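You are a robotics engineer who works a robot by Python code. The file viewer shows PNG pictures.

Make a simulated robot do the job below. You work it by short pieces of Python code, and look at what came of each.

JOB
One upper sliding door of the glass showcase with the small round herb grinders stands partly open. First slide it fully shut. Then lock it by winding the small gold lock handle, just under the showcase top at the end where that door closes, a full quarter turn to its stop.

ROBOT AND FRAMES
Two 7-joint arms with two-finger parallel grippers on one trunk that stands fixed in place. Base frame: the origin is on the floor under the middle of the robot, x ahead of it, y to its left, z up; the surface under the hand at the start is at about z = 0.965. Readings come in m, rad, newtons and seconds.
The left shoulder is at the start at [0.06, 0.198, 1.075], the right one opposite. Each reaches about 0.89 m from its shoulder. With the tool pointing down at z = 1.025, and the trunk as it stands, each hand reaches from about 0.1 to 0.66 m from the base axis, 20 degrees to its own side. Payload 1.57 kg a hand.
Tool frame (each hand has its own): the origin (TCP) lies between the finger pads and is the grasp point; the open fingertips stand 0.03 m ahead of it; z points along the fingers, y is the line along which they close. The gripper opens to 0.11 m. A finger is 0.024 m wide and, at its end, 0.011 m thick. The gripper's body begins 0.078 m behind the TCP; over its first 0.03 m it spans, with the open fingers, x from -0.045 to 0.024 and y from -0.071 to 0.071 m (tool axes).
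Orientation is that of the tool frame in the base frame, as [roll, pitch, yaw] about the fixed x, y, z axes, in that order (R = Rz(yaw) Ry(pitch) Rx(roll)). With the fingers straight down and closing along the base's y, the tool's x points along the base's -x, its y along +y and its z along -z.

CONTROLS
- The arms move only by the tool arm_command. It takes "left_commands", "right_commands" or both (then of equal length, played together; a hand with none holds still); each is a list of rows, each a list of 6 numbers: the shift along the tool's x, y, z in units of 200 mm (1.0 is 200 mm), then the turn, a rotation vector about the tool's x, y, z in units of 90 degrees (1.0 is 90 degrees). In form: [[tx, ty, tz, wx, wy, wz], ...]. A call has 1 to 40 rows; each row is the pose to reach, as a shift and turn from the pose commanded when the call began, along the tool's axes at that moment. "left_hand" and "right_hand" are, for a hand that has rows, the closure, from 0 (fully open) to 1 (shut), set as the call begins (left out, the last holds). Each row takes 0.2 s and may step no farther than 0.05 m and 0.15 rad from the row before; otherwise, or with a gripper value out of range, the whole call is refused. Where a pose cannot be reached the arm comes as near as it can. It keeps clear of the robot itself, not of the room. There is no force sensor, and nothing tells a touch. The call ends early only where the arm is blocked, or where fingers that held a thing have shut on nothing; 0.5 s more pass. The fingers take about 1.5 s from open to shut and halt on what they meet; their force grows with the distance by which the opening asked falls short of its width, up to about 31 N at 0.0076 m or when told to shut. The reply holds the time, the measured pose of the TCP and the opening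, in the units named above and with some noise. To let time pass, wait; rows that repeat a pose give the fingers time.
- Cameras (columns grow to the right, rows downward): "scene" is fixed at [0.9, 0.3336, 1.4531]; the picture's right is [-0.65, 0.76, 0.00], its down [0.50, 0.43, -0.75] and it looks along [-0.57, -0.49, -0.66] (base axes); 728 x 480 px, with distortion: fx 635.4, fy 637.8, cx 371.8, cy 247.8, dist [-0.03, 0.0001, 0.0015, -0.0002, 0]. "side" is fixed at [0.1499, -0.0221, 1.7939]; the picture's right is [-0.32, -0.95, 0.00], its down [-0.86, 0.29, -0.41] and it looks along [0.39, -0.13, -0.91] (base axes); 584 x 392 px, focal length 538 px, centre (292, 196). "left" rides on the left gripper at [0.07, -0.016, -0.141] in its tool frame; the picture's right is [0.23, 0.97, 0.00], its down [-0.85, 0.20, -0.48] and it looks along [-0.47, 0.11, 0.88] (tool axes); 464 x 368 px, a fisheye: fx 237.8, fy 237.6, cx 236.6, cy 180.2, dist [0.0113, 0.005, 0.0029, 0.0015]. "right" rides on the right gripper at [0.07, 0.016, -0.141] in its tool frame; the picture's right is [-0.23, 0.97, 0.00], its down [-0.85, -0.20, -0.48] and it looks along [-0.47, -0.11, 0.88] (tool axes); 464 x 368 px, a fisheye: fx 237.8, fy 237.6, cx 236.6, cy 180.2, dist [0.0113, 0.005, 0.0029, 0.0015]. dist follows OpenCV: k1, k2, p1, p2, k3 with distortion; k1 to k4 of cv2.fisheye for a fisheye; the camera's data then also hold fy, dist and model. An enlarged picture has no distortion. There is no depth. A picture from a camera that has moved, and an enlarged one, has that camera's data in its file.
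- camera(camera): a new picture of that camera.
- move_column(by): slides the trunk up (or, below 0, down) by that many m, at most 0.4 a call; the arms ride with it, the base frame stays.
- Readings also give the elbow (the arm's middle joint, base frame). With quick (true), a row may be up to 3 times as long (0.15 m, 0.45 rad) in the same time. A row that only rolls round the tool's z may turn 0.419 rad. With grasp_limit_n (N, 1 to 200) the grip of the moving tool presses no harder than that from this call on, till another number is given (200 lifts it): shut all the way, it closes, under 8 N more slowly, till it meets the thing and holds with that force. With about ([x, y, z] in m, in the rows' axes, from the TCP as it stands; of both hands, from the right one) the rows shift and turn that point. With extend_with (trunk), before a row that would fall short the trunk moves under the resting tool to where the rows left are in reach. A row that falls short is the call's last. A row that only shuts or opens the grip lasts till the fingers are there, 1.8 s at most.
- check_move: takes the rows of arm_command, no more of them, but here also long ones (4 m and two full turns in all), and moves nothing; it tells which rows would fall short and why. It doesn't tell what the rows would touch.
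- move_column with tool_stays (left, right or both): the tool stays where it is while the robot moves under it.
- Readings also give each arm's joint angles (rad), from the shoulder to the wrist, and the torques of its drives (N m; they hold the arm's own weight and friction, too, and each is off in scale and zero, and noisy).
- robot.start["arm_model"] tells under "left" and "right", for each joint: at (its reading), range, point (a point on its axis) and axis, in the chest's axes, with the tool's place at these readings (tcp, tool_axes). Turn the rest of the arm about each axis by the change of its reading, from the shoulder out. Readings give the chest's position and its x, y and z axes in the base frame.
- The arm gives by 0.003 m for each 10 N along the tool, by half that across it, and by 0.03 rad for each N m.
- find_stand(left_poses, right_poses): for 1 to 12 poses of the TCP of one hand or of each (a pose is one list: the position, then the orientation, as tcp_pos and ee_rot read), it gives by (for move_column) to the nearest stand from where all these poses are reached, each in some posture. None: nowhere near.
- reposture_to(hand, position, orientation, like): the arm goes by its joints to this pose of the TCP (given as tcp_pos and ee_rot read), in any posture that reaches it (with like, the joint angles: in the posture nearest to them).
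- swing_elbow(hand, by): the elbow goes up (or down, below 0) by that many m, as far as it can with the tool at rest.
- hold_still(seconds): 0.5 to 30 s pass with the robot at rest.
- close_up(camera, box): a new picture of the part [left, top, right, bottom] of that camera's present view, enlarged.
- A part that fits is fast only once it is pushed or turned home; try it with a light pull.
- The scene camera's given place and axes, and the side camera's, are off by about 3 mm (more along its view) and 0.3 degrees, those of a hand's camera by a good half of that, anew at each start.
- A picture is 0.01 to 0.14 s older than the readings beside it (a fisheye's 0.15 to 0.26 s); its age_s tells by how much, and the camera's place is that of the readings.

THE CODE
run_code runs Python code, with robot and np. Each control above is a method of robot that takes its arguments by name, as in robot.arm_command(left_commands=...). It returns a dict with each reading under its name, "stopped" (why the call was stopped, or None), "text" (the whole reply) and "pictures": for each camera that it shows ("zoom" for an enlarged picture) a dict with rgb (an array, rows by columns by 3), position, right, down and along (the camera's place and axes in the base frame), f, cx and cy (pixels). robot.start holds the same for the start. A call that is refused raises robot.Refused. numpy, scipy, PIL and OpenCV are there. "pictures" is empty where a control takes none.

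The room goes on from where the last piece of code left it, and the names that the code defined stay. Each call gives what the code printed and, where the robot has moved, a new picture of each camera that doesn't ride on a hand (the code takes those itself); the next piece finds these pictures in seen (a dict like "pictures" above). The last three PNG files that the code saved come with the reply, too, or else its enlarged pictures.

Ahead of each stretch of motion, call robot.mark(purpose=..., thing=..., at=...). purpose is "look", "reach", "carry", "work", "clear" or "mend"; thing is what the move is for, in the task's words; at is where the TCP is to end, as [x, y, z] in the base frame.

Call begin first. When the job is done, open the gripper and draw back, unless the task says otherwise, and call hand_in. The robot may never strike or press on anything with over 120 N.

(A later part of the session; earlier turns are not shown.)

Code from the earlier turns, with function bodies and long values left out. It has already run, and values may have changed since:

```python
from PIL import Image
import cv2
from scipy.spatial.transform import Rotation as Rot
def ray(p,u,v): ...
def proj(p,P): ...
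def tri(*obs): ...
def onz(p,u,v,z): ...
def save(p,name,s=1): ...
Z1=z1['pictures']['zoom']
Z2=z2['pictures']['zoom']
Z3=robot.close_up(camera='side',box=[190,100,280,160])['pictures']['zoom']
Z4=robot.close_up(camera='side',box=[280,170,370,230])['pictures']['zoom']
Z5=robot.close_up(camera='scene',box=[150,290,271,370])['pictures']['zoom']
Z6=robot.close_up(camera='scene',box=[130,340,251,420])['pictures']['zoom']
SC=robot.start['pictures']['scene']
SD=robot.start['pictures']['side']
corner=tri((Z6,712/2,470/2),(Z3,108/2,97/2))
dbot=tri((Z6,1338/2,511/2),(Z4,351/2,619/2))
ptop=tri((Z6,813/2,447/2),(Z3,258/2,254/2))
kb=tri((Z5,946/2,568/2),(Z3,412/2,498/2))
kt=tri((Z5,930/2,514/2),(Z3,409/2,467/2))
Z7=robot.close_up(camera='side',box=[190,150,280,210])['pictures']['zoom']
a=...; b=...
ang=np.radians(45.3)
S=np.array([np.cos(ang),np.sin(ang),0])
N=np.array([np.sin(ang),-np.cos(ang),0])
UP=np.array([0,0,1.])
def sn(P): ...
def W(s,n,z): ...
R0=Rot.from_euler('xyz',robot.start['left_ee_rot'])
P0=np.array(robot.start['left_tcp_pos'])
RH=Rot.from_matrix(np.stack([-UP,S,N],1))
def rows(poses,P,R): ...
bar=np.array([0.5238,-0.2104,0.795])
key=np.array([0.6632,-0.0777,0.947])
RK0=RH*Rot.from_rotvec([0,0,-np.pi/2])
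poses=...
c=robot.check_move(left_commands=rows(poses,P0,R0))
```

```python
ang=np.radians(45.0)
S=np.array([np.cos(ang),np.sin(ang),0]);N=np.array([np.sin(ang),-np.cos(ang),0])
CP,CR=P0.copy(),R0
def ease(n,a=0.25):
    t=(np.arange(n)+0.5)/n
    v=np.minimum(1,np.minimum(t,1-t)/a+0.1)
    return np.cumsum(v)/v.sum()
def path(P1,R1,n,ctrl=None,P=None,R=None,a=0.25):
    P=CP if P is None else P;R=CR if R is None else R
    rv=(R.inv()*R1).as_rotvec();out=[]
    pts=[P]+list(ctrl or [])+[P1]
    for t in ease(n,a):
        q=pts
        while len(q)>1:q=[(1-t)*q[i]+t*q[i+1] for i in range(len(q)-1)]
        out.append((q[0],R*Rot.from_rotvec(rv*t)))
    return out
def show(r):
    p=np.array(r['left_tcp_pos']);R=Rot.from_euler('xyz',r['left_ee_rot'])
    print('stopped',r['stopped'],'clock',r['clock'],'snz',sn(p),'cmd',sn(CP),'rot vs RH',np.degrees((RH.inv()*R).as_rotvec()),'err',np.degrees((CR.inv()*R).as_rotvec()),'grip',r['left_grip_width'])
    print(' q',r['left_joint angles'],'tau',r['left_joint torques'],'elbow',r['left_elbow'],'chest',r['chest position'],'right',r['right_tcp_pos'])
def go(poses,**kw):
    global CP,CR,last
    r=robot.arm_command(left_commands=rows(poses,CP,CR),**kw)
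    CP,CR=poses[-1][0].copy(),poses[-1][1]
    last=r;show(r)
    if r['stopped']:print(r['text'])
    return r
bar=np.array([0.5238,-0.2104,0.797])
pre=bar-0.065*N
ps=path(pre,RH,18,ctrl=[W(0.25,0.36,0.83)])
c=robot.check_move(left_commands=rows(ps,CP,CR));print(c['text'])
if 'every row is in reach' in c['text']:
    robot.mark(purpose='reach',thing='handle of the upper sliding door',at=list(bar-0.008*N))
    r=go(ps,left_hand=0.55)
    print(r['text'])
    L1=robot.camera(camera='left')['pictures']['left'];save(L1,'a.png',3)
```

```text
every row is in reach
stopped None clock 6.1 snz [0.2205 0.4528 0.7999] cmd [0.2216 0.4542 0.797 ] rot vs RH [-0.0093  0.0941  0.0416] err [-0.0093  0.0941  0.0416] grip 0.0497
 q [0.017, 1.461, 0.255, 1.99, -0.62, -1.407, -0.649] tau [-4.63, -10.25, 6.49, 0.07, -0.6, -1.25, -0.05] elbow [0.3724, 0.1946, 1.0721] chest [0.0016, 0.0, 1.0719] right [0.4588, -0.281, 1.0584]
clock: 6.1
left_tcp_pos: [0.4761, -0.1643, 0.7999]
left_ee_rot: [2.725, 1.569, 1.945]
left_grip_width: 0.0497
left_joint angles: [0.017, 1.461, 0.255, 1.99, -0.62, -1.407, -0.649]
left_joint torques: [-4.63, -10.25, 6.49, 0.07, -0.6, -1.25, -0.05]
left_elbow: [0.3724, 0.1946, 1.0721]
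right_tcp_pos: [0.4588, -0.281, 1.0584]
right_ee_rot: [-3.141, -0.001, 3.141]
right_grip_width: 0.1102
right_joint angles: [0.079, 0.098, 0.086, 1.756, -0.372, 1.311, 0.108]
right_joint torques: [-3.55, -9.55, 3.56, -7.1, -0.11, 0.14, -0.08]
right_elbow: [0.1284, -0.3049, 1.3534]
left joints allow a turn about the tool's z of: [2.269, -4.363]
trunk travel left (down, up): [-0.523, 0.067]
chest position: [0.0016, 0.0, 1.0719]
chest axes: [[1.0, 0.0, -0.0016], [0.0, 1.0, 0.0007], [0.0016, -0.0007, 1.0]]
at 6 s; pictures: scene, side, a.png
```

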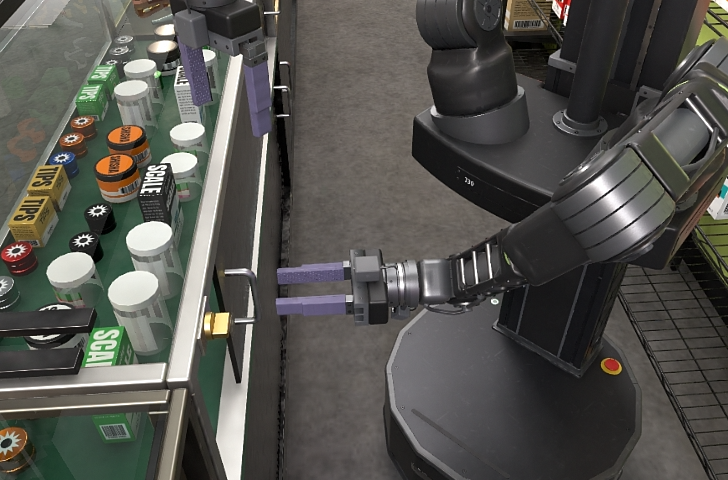

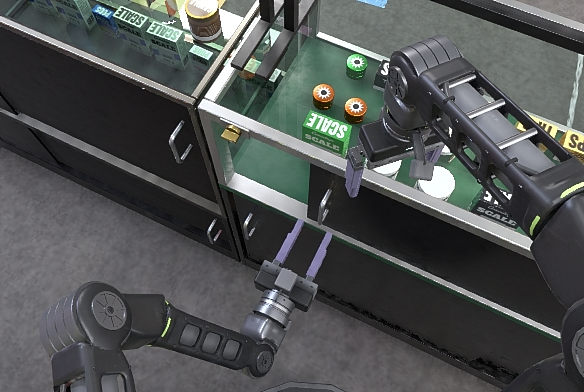

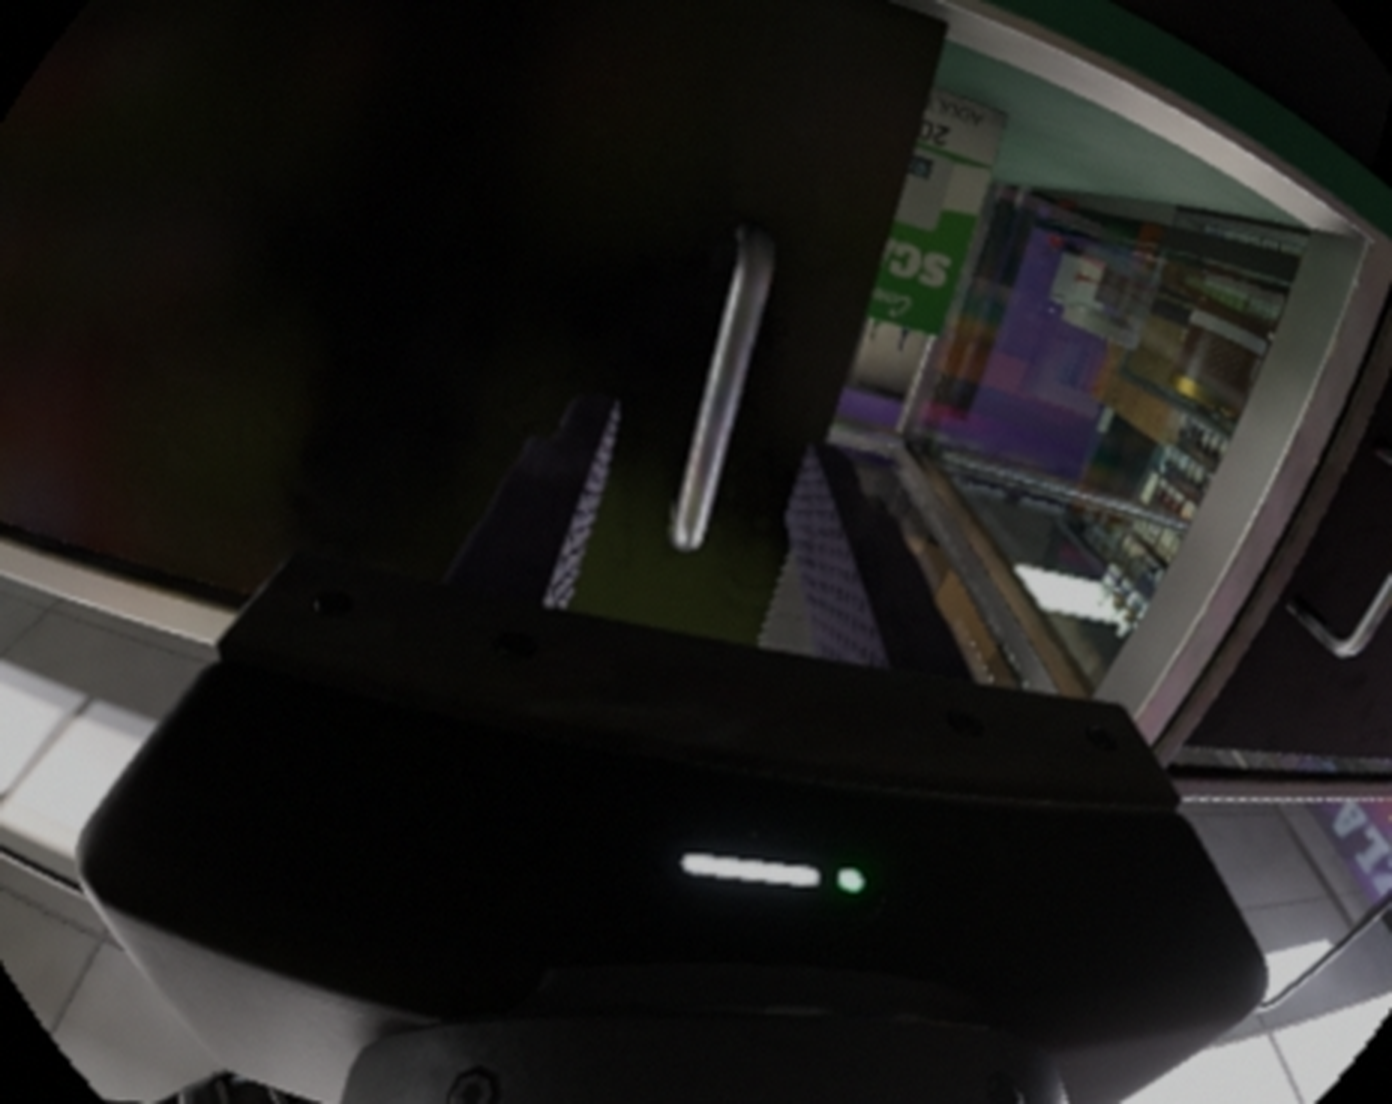

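```python
def onn(p,u,v,n):
    o,d=ray(p,u,v);return o+d*(n-o@N)/(d@N)
print(sn(bar))
for u,v in [(754,270),(722,400),(690,525)]: print(sn(onn(L1,u/3,v/3,bar@N)))
print(proj(L1,[W(bar@S,bar@N,0.742),W(bar@S,bar@N,0.843)])*3)
p=np.array(last['left_tcp_pos'])
tips=[p+0.03*N+a*0.025*S+b*0.01*UP for a in(-1,1) for b in (-1,1)]
print(proj(L1,tips)*3)
Z8=robot.close_up(camera='scene',box=[210,250,331,330])['pictures']['zoom']
Z9=robot.close_up(camera='side',box=[265,185,370,255])['pictures']['zoom']
def draw(p,pts,name,s=2):
    im=cv2.resize(p['rgb'],None,fx=s,fy=s,interpolation=cv2.INTER_CUBIC)
    for u,v in proj(p,pts): cv2.circle(im,(int(u*s),int(v*s)),4,(255,0,0),1)
    Image.fromarray(im).save(name)
draw(Z8,tips+[bar],'a.png');draw(Z9,tips+[bar],'b.png')
g=bar-0.009*N
print(robot.check_move(left_commands=rows(path(g,RH,5)+path(g+0.21*S,RH,14,P=g),CP,CR))['text'])
```

```text
[0.2216 0.5192 0.797 ]
[0.2234 0.5192 0.7528]
[0.2237 0.5192 0.7935]
[0.2235 0.5192 0.8373]
[[757.2261 232.567 ]
 [680.7803 538.7855]]
[[619.0317 406.3132]
 [605.6248 477.1914]
 [810.1107 448.0832]
 [789.0403 515.4105]]
every row is in reach
at 6 s; pictures: scene, side, a.png, b.png
```

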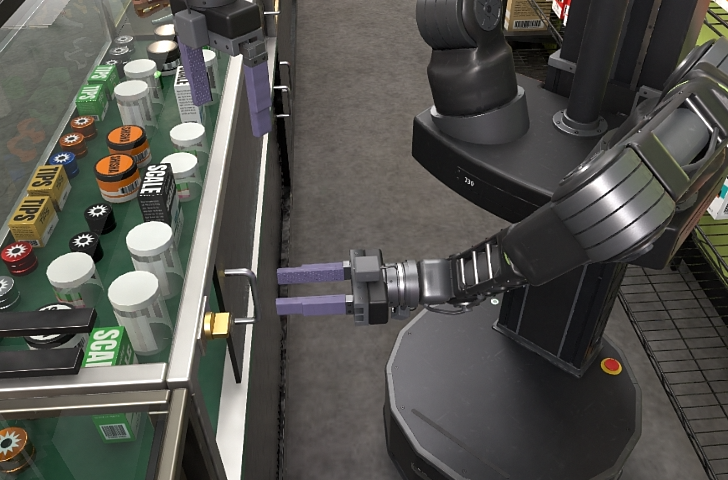

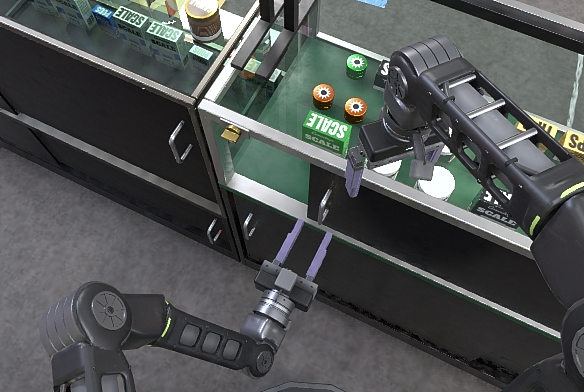

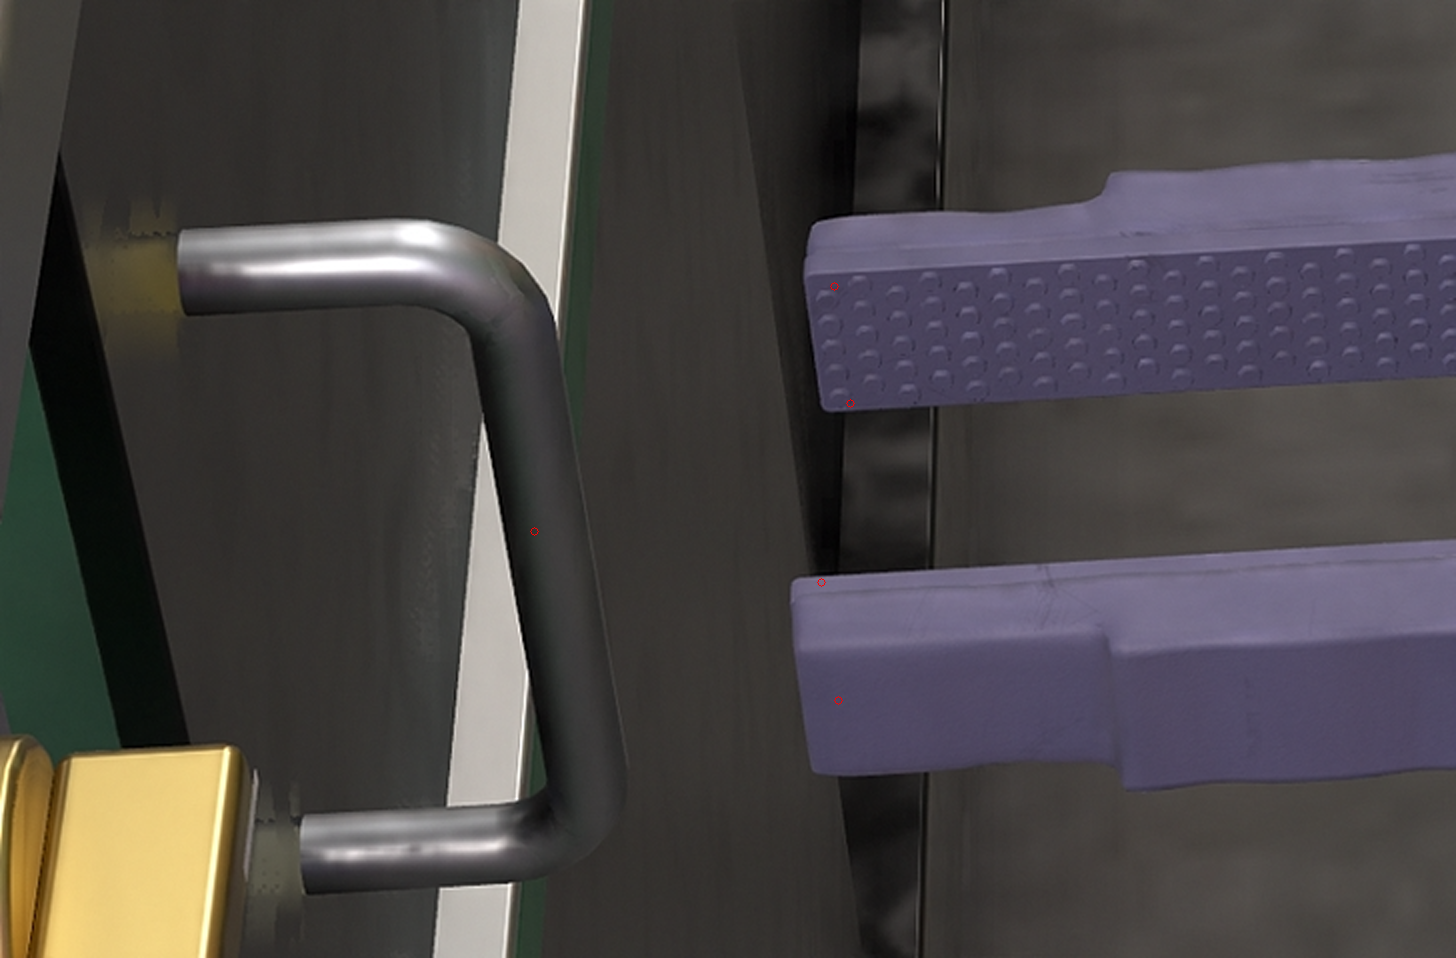

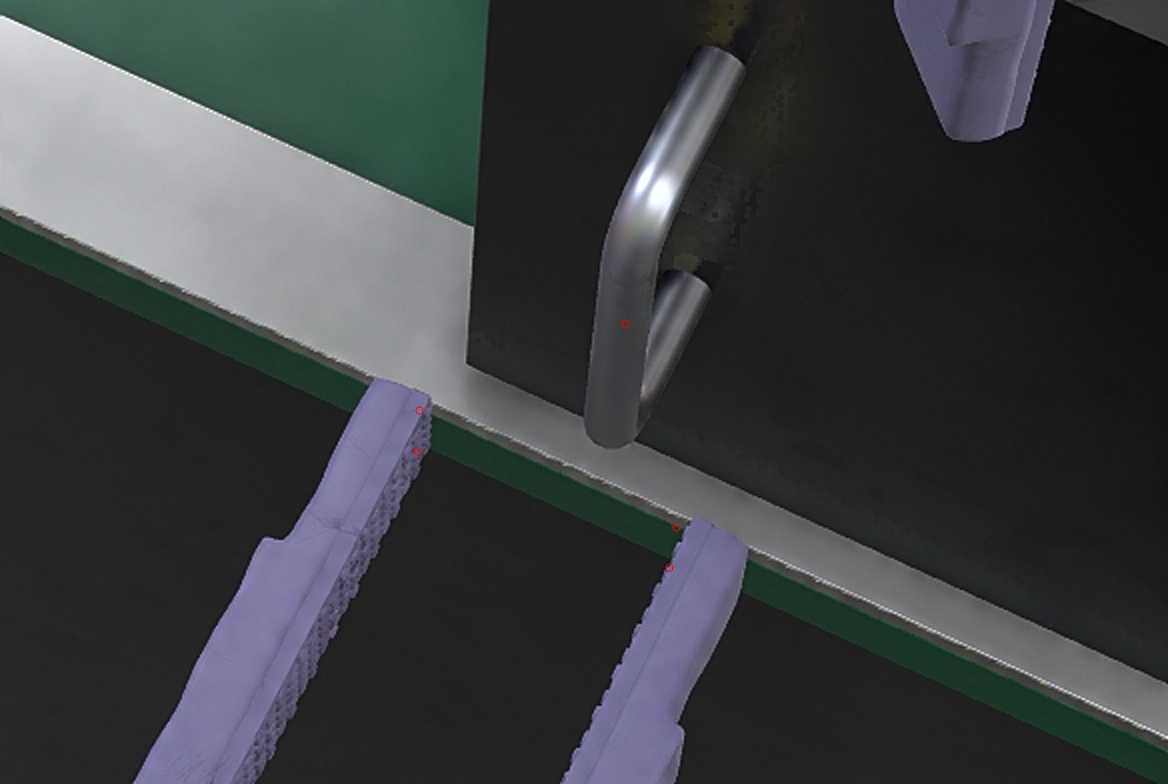

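```python
t1=tri((Z8,806/2,274/2),(Z9,694/2,520/2));t2=tri((Z8,793/2,579/2),(Z9,431/2,399/2))
print(sn(t1[0]),t1[1],sn(t2[0]),t2[1])
g=W(0.2228,0.508,0.795)
robot.mark(purpose='reach',thing='handle of the upper sliding door',at=list(g))
go(path(g,RH,6))
go([(g,RH)],left_hand=1.0)
Z8=robot.close_up(camera='scene',box=[190,250,311,330])['pictures']['zoom'];save(Z8,'a.png')
```

```text
[0.1932 0.486  0.8099] [0.0005, 0.0005] [0.2445 0.486  0.8097] [0.0003, 0.0003]
stopped None clock 7.6 snz [0.2228 0.5092 0.7984] cmd [0.2228 0.508  0.795 ] rot vs RH [0.048  0.0367 0.0271] err [0.048  0.0367 0.0271] grip 0.0497
 q [0.077, 1.55, 0.394, 1.805, -0.641, -1.22, -0.707] tau [-5.17, -10.54, 7.58, 0.11, -0.53, -1.06, -0.06] elbow [0.3696, 0.199, 1.0474] chest [0.0018, -0.0, 1.0733] right [0.4589, -0.2811, 1.0584]
stopped None clock 8.8 snz [0.2235 0.5096 0.7987] cmd [0.2228 0.508  0.795 ] rot vs RH [-0.0666  0.2748  0.0049] err [-0.0666  0.2748  0.0049] grip 0.0099
 q [0.079, 1.546, 0.394, 1.808, -0.637, -1.216, -0.707] tau [-6.21, -9.58, 8.03, 0.37, -0.85, -0.88, -0.06] elbow [0.3686, 0.1975, 1.0475] chest [0.0019, 0.0001, 1.0733] right [0.4589, -0.281, 1.0584]
at 9 s; pictures: scene, side, a.png
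```

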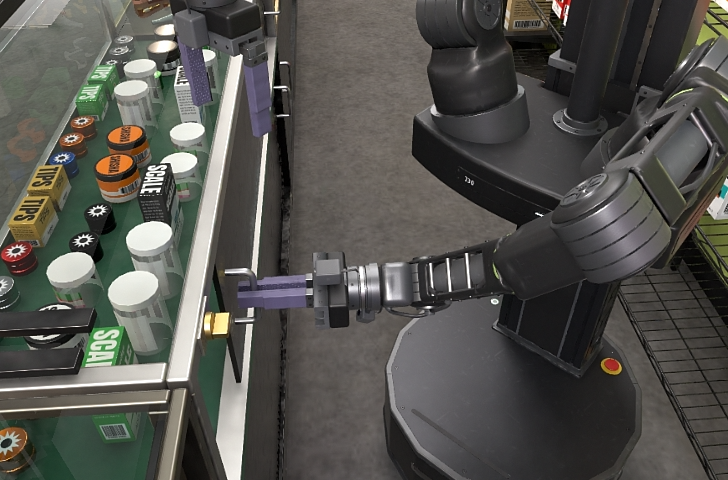

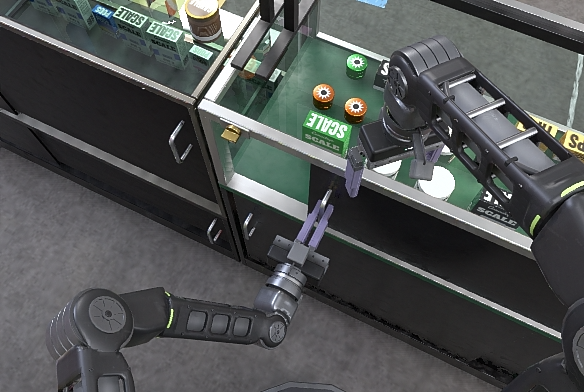

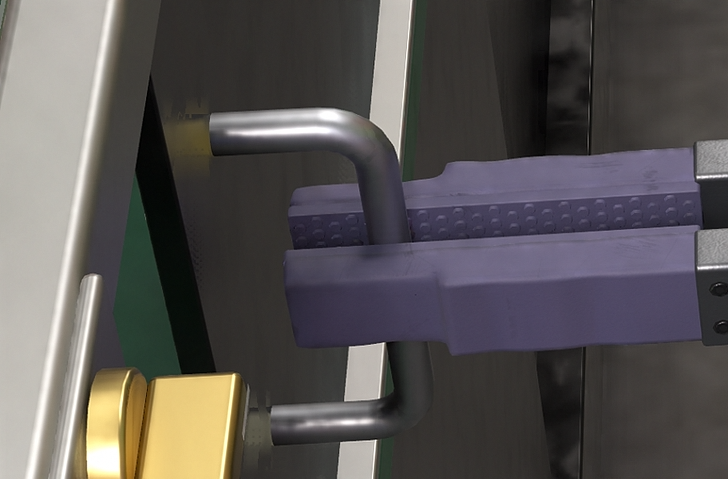

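```python
e=g+0.202*S
robot.mark(purpose='work',thing='upper sliding door',at=list(g+0.205*S))
go(path(e,RH,18,a=0.4))
Z10=robot.close_up(camera='side',box=[190,150,280,210])['pictures']['zoom'];save(Z10,'a.png',2)
Z11=robot.close_up(camera='side',box=[190,100,280,160])['pictures']['zoom'];save(Z11,'b.png',2)
L2=robot.camera(camera='left')['pictures']['left'];save(L2,'c.png',3)
```

```text
stopped None clock 12.9 snz [0.4238 0.5081 0.7993] cmd [0.4248 0.508  0.795 ] rot vs RH [ 0.5064 -0.0969 -0.0346] err [ 0.5064 -0.0969 -0.0346] grip 0.0099
 q [0.251, 1.391, 0.253, 1.529, -1.014, -0.997, -0.195] tau [-3.6, -11.8, 4.81, -2.5, 0.45, -0.71, -0.05] elbow [0.3596, 0.271, 1.0704] chest [0.0016, 0.0003, 1.0733] right [0.4587, -0.2808, 1.0586]
at 13 s; pictures: scene, side, a.png, b.png, c.png
```

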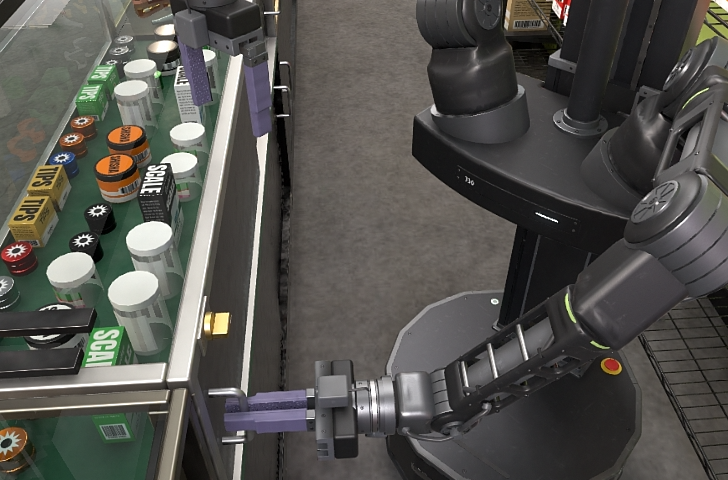

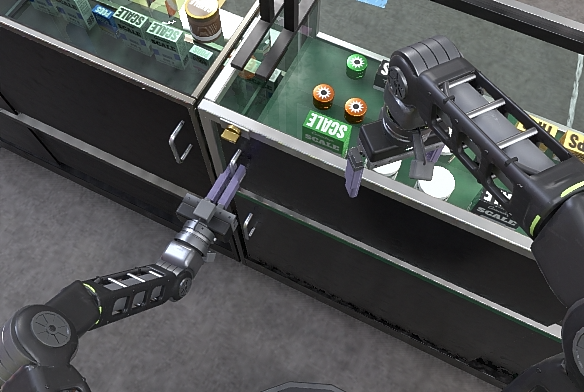

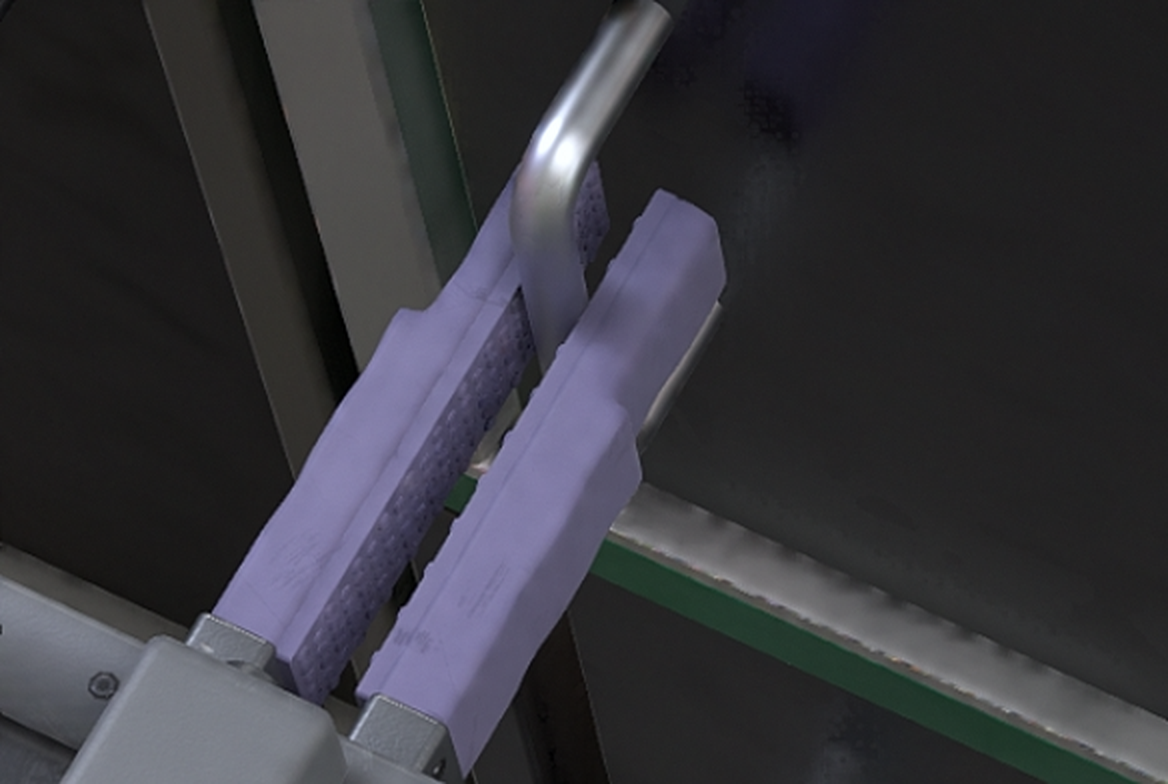

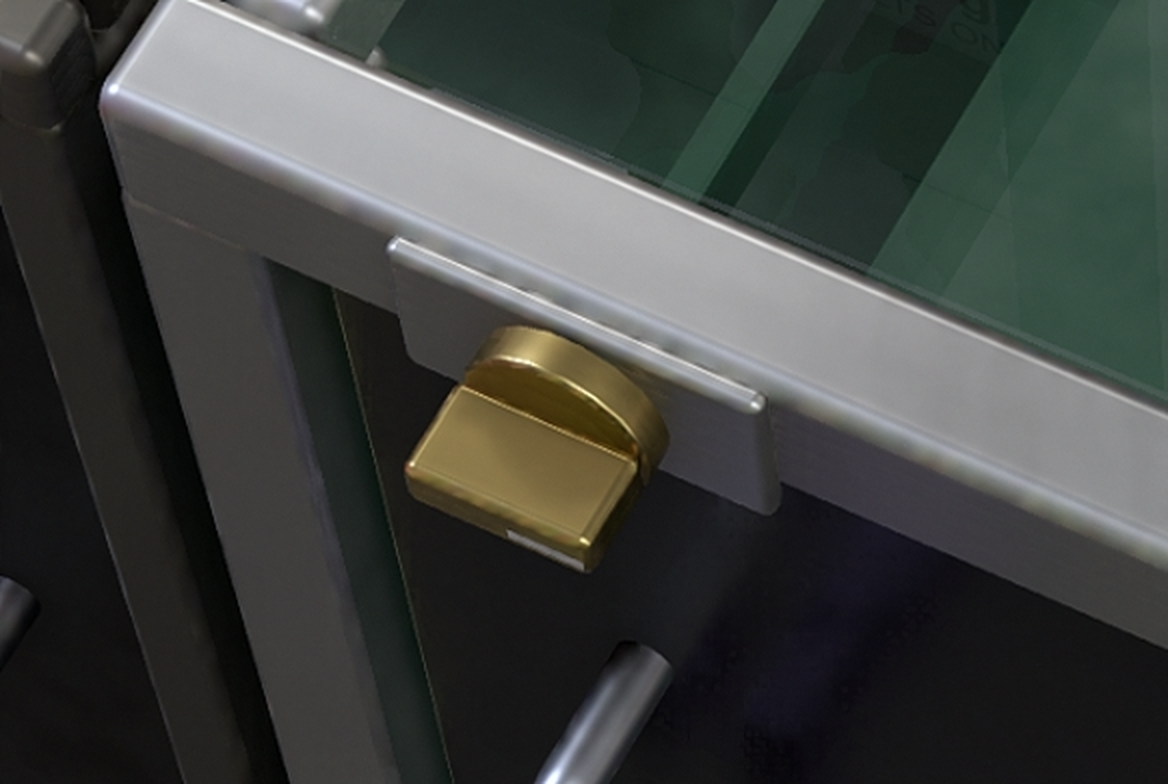

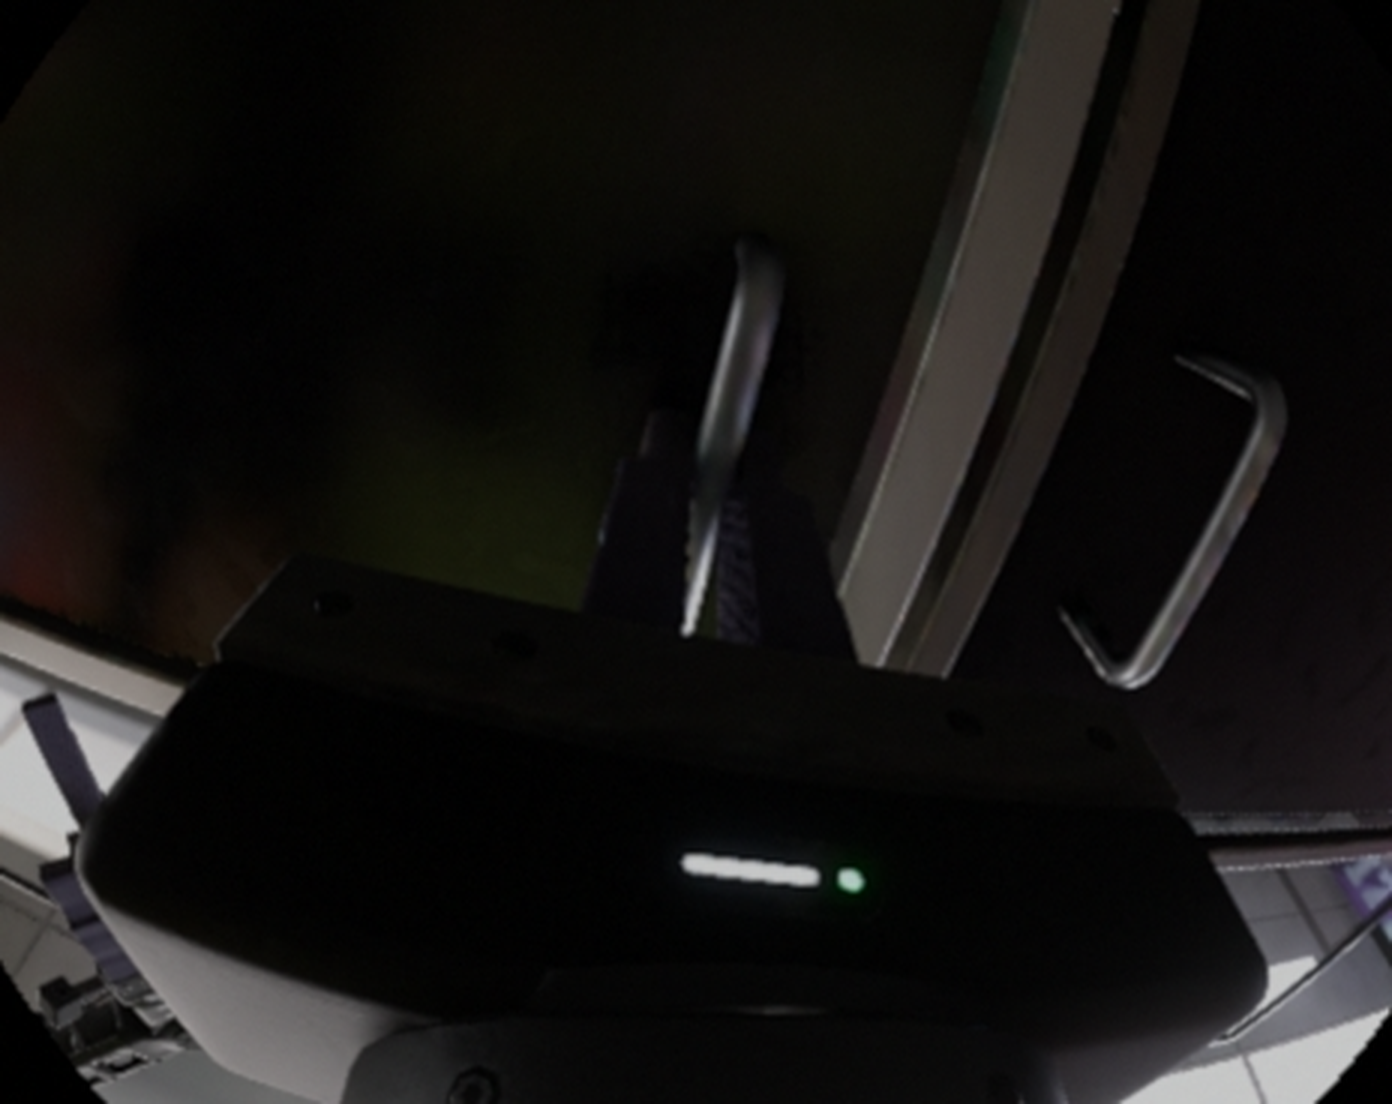

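```python
nd=dbot[0]@N
print('door edge before',sn(onn(Z4,387/2,5/2,nd)),sn(dbot[0]))
print('door edge now',sn(onn(Z11,333/2,290/2,nd)),sn(onn(Z11,450/2,780/2,nd)),'post',sn(ptop[0]))
print('root before',sn(onn(Z4,646/2,262/2,nd)),'now',sn(onn(Z11,642/2,655/2,nd)))
e2=g+0.209*S
go(path(e2,RH,4))
Z12=robot.close_up(camera='side',box=[190,100,280,160])['pictures']['zoom'];save(Z12,'b.png',2)
```

```text
door edge before [0.2668 0.5545 0.8874] [0.266  0.5545 0.6514]
door edge now [0.4671 0.5545 0.9154] [0.4672 0.5545 0.7635] post [0.4711 0.5445 0.936 ]
root before [0.222  0.5545 0.8415] now [0.4229 0.5545 0.841 ]
stopped None clock 13.9 snz [0.4243 0.5081 0.7993] cmd [0.4318 0.508  0.795 ] rot vs RH [ 0.5064 -0.1407 -0.0766] err [ 0.5064 -0.1407 -0.0766] grip 0.0099
 q [0.253, 1.391, 0.253, 1.525, -1.019, -0.995, -0.188] tau [0.48, -15.26, 3.98, -8.35, 2.05, -1.3, 0.01] elbow [0.3596, 0.271, 1.0704] chest [0.0007, -0.0016, 1.0741] right [0.4595, -0.2828, 1.0579]
at 14 s; pictures: scene, side, b.png
```

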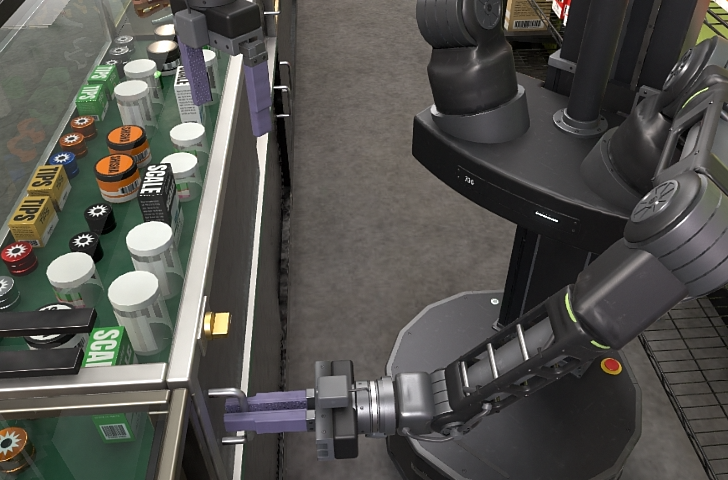

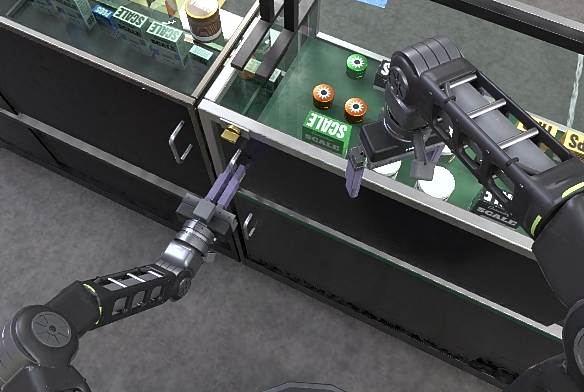

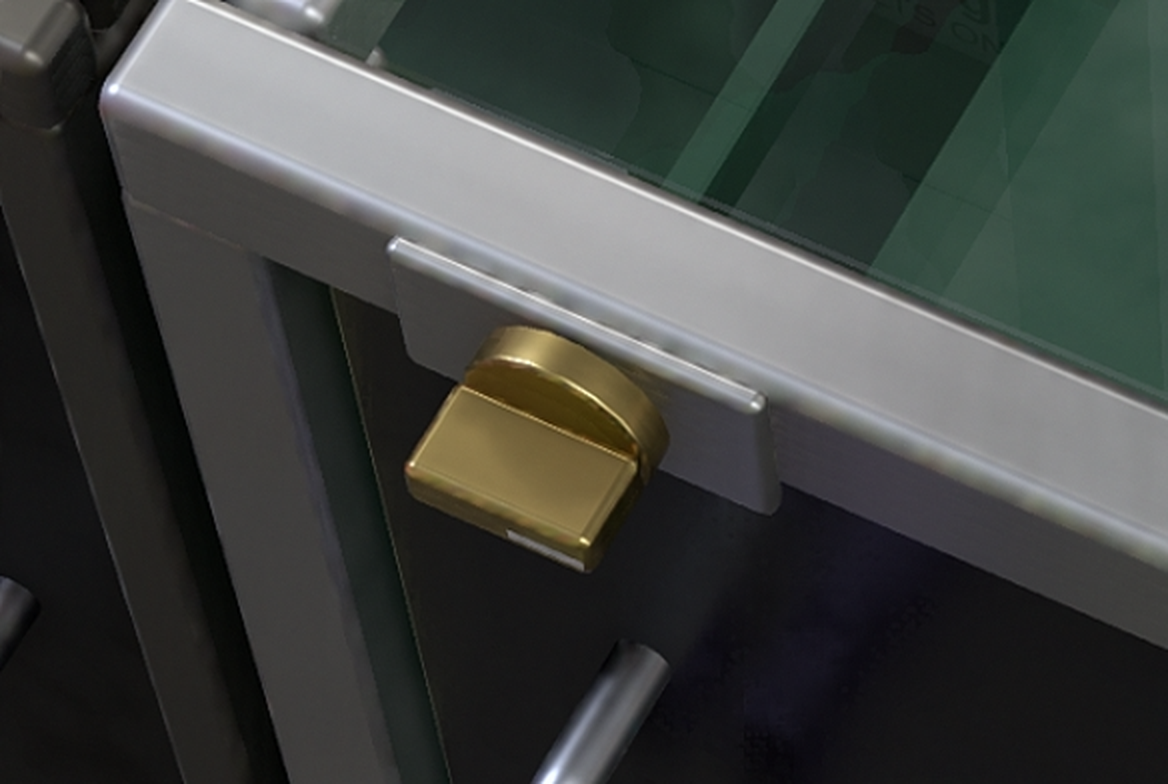

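```python
print('upper root',sn(onn(Z12,640/2,654/2,nd)),'edge',sn(onn(Z12,331/2,289/2,nd)))
print('lower root',sn(onn(Z2,222,306,nd)),sn(onn(Z2,227,340,nd)))
print('post',sn(onz(Z7,485/2,462/2,0.65)),sn(onz(Z7,579/2,303/2,0.65)),sn(onz(Z7,530/2,385/2,0.65)))
LZ=robot.close_up(camera='left',box=[250,30,370,130])['pictures']['zoom']
def bright(p,name,s=2,gm=0.5):
    im=((p['rgb']/255.)**gm*255).astype(np.uint8)
    Image.fromarray(cv2.resize(im,None,fx=s,fy=s,interpolation=cv2.INTER_CUBIC)).save(name)
bright(LZ,'a.png')
Z13=robot.close_up(camera='side',box=[210,185,300,245])['pictures']['zoom'];bright(Z13,'b.png')
Z14=robot.close_up(camera='scene',box=[140,280,261,360])['pictures']['zoom'];save(Z14,'c.png',2)
```

```text
upper root [0.4232 0.5545 0.841 ] edge [0.4675 0.5545 0.9155]
lower root [0.4219 0.5545 0.5   ] [0.4235 0.5545 0.3978]
post [0.4697 0.5455 0.65  ] [0.47   0.5815 0.65  ] [0.4699 0.5628 0.65  ]
at 14 s; pictures: a.png, b.png, c.png
```

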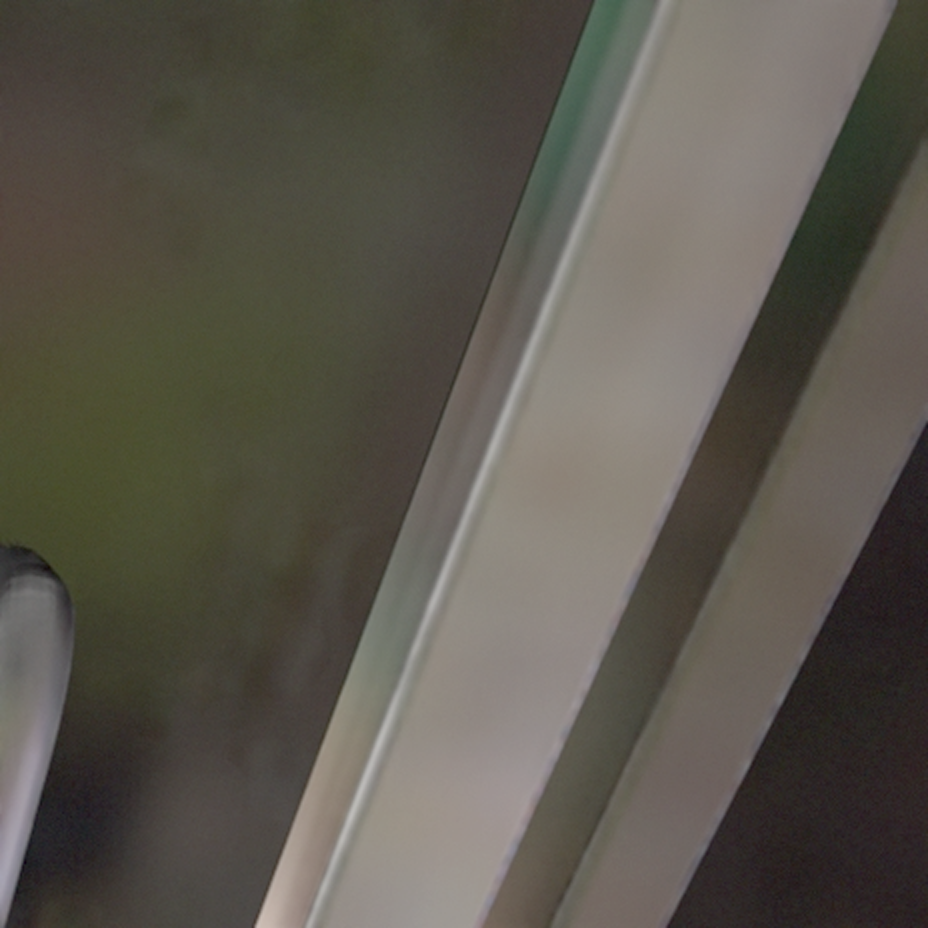

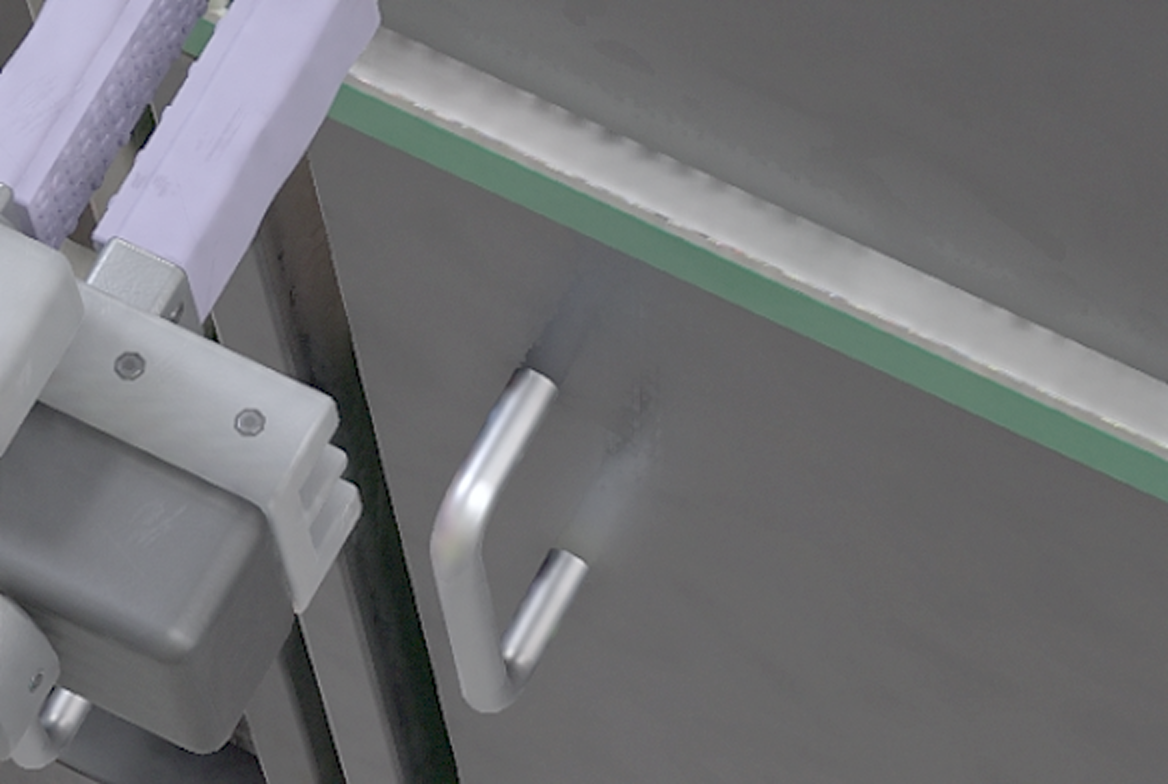

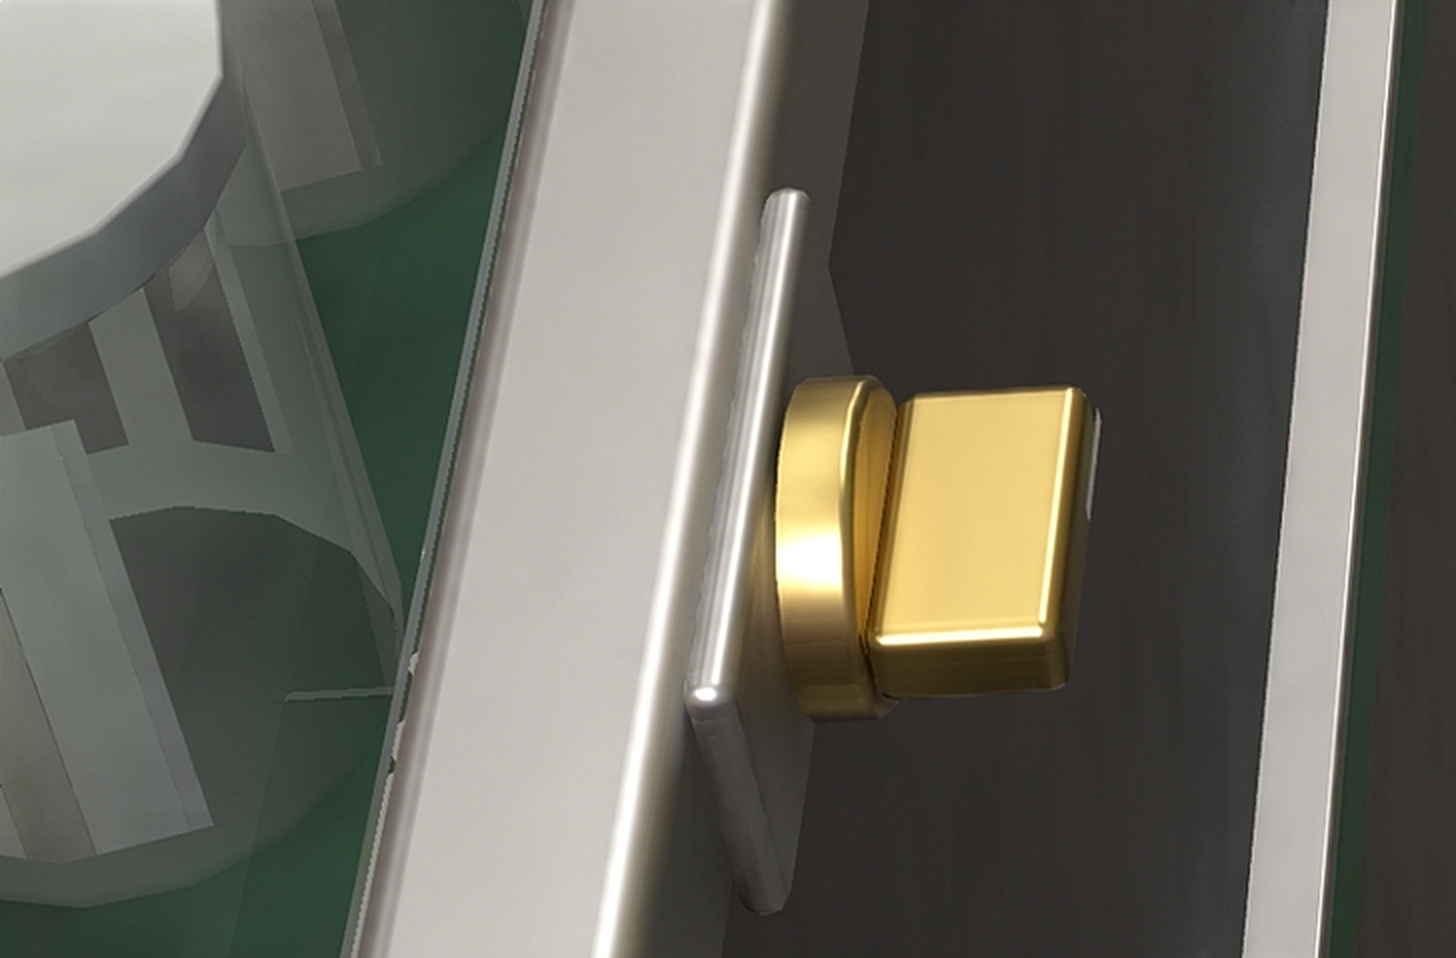

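```python
RH=Rot.from_matrix(np.stack([-UP,S,N],1))
RK0=RH*Rot.from_rotvec([0,0,-np.pi/2])
kpre=W(0.4153,0.468,0.945);kg=W(0.4153,0.496,0.945)
def bez(pts,t):
    q=pts
    while len(q)>1:q=[(1-t)*q[i]+t*q[i+1] for i in range(len(q)-1)]
    return q[0]
back=W(0.426,0.466,0.797)
ps1=path(back,CR,4)
ps2=path(kpre,RK0,14,ctrl=[W(0.42,0.44,0.87)],P=back,R=CR,a=0.2)
for sg in (1,-1):
    print(sg,robot.check_move(left_commands=rows(ps1+ps2+[(kg,RK0),(kg,RK0*Rot.from_rotvec([0,0,sg*1.62]))],CP,CR))['text'])
robot.mark(purpose='clear',thing='handle of the upper sliding door',at=list(back))
go([(CP,CR)],left_hand=0.64)
go(ps1)
robot.mark(purpose='reach',thing='small gold lock handle',at=list(kg))
r=go(ps2);print(r['text'])
L3=robot.camera(camera='left')['pictures']['left']
u,v=proj(L3,key)[0]
LZ=robot.close_up(camera='left',box=[int(u-60),int(v-48),int(u+60),int(v+48)])['pictures']['zoom'];save(LZ,'a.png',2)
Z15=robot.close_up(camera='scene',box=[180,285,301,365])['pictures']['zoom'];save(Z15,'b.png',2)
Z16=robot.close_up(camera='side',box=[180,108,270,168])['pictures']['zoom'];save(Z16,'c.png',2)
```

```text
1 every row is in reach
-1 every row is in reach
stopped None clock 15.0 snz [0.4315 0.5059 0.7978] cmd [0.4318 0.508  0.795 ] rot vs RH [-0.3666 -0.0314 -0.098 ] err [-0.0666 -0.0311 -0.0981] grip 0.0399
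 q [0.258, 1.389, 0.25, 1.518, -1.021, -0.995, -0.182] tau [-6.34, -12.04, 6.91, -2.27, -0.02, -1.48, -0.08] elbow [0.362, 0.2765, 1.0697] chest [0.0027, 0.0003, 1.0745] right [0.4599, -0.2823, 1.0581]
stopped None clock 16.2 snz [0.4255 0.4629 0.7974] cmd [0.426 0.466 0.797] rot vs RH [-0.3666 -0.0154 -0.1018] err [-0.0666 -0.0151 -0.1018] grip 0.0399
 q [0.319, 1.323, 0.222, 1.679, -1.033, -1.07, -0.239] tau [-5.88, -11.26, 6.63, -2.17, -0.22, -1.5, -0.02] elbow [0.3543, 0.2978, 1.0822] chest [0.0026, 0.0004, 1.0745] right [0.4597, -0.2813, 1.0575]
stopped None clock 19.5 snz [0.4151 0.4687 0.9479] cmd [0.4153 0.468  0.945 ] rot vs RH [ -0.2427  -0.1348 -90.1719] err [-0.0686 -0.2402 -0.172 ] grip 0.0399
 q [0.567, 1.058, 0.679, 1.974, -0.901, -0.735, 1.121] tau [-4.96, -10.44, 8.76, -1.47, -0.18, -1.22, -0.02] elbow [0.3101, 0.3674, 1.1448] chest [0.0025, 0.0005, 1.0745] right [0.4597, -0.2812, 1.0575]
clock: 19.5
left_tcp_pos: [0.625, -0.0379, 0.9479]
left_ee_rot: [-1.572, -0.003, -2.352]
left_grip_width: 0.0399
left_joint angles: [0.567, 1.058, 0.679, 1.974, -0.901, -0.735, 1.121]
left_joint torques: [-4.96, -10.44, 8.76, -1.47, -0.18, -1.22, -0.02]
left_elbow: [0.3101, 0.3674, 1.1448]
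right_tcp_pos: [0.4597, -0.2812, 1.0575]
right_ee_rot: [-3.141, -0.001, 3.141]
right_grip_width: 0.1102
right_joint angles: [0.079, 0.098, 0.086, 1.763, -0.372, 1.304, 0.108]
right_joint torques: [-3.61, -10.06, 3.4, -6.92, -0.11, 0.13, 0.0]
right_elbow: [0.125, -0.3033, 1.3569]
left joints allow a turn about the tool's z of: [4.887, -4.363]
trunk travel left (down, up): [-0.523, 0.067]
chest position: [0.0025, 0.0005, 1.0745]
chest axes: [[1.0, 0.0, -0.0018], [0.0, 1.0, 0.0002], [0.0018, -0.0002, 1.0]]
at 19 s; pictures: scene, side, a.png, b.png, c.png
```

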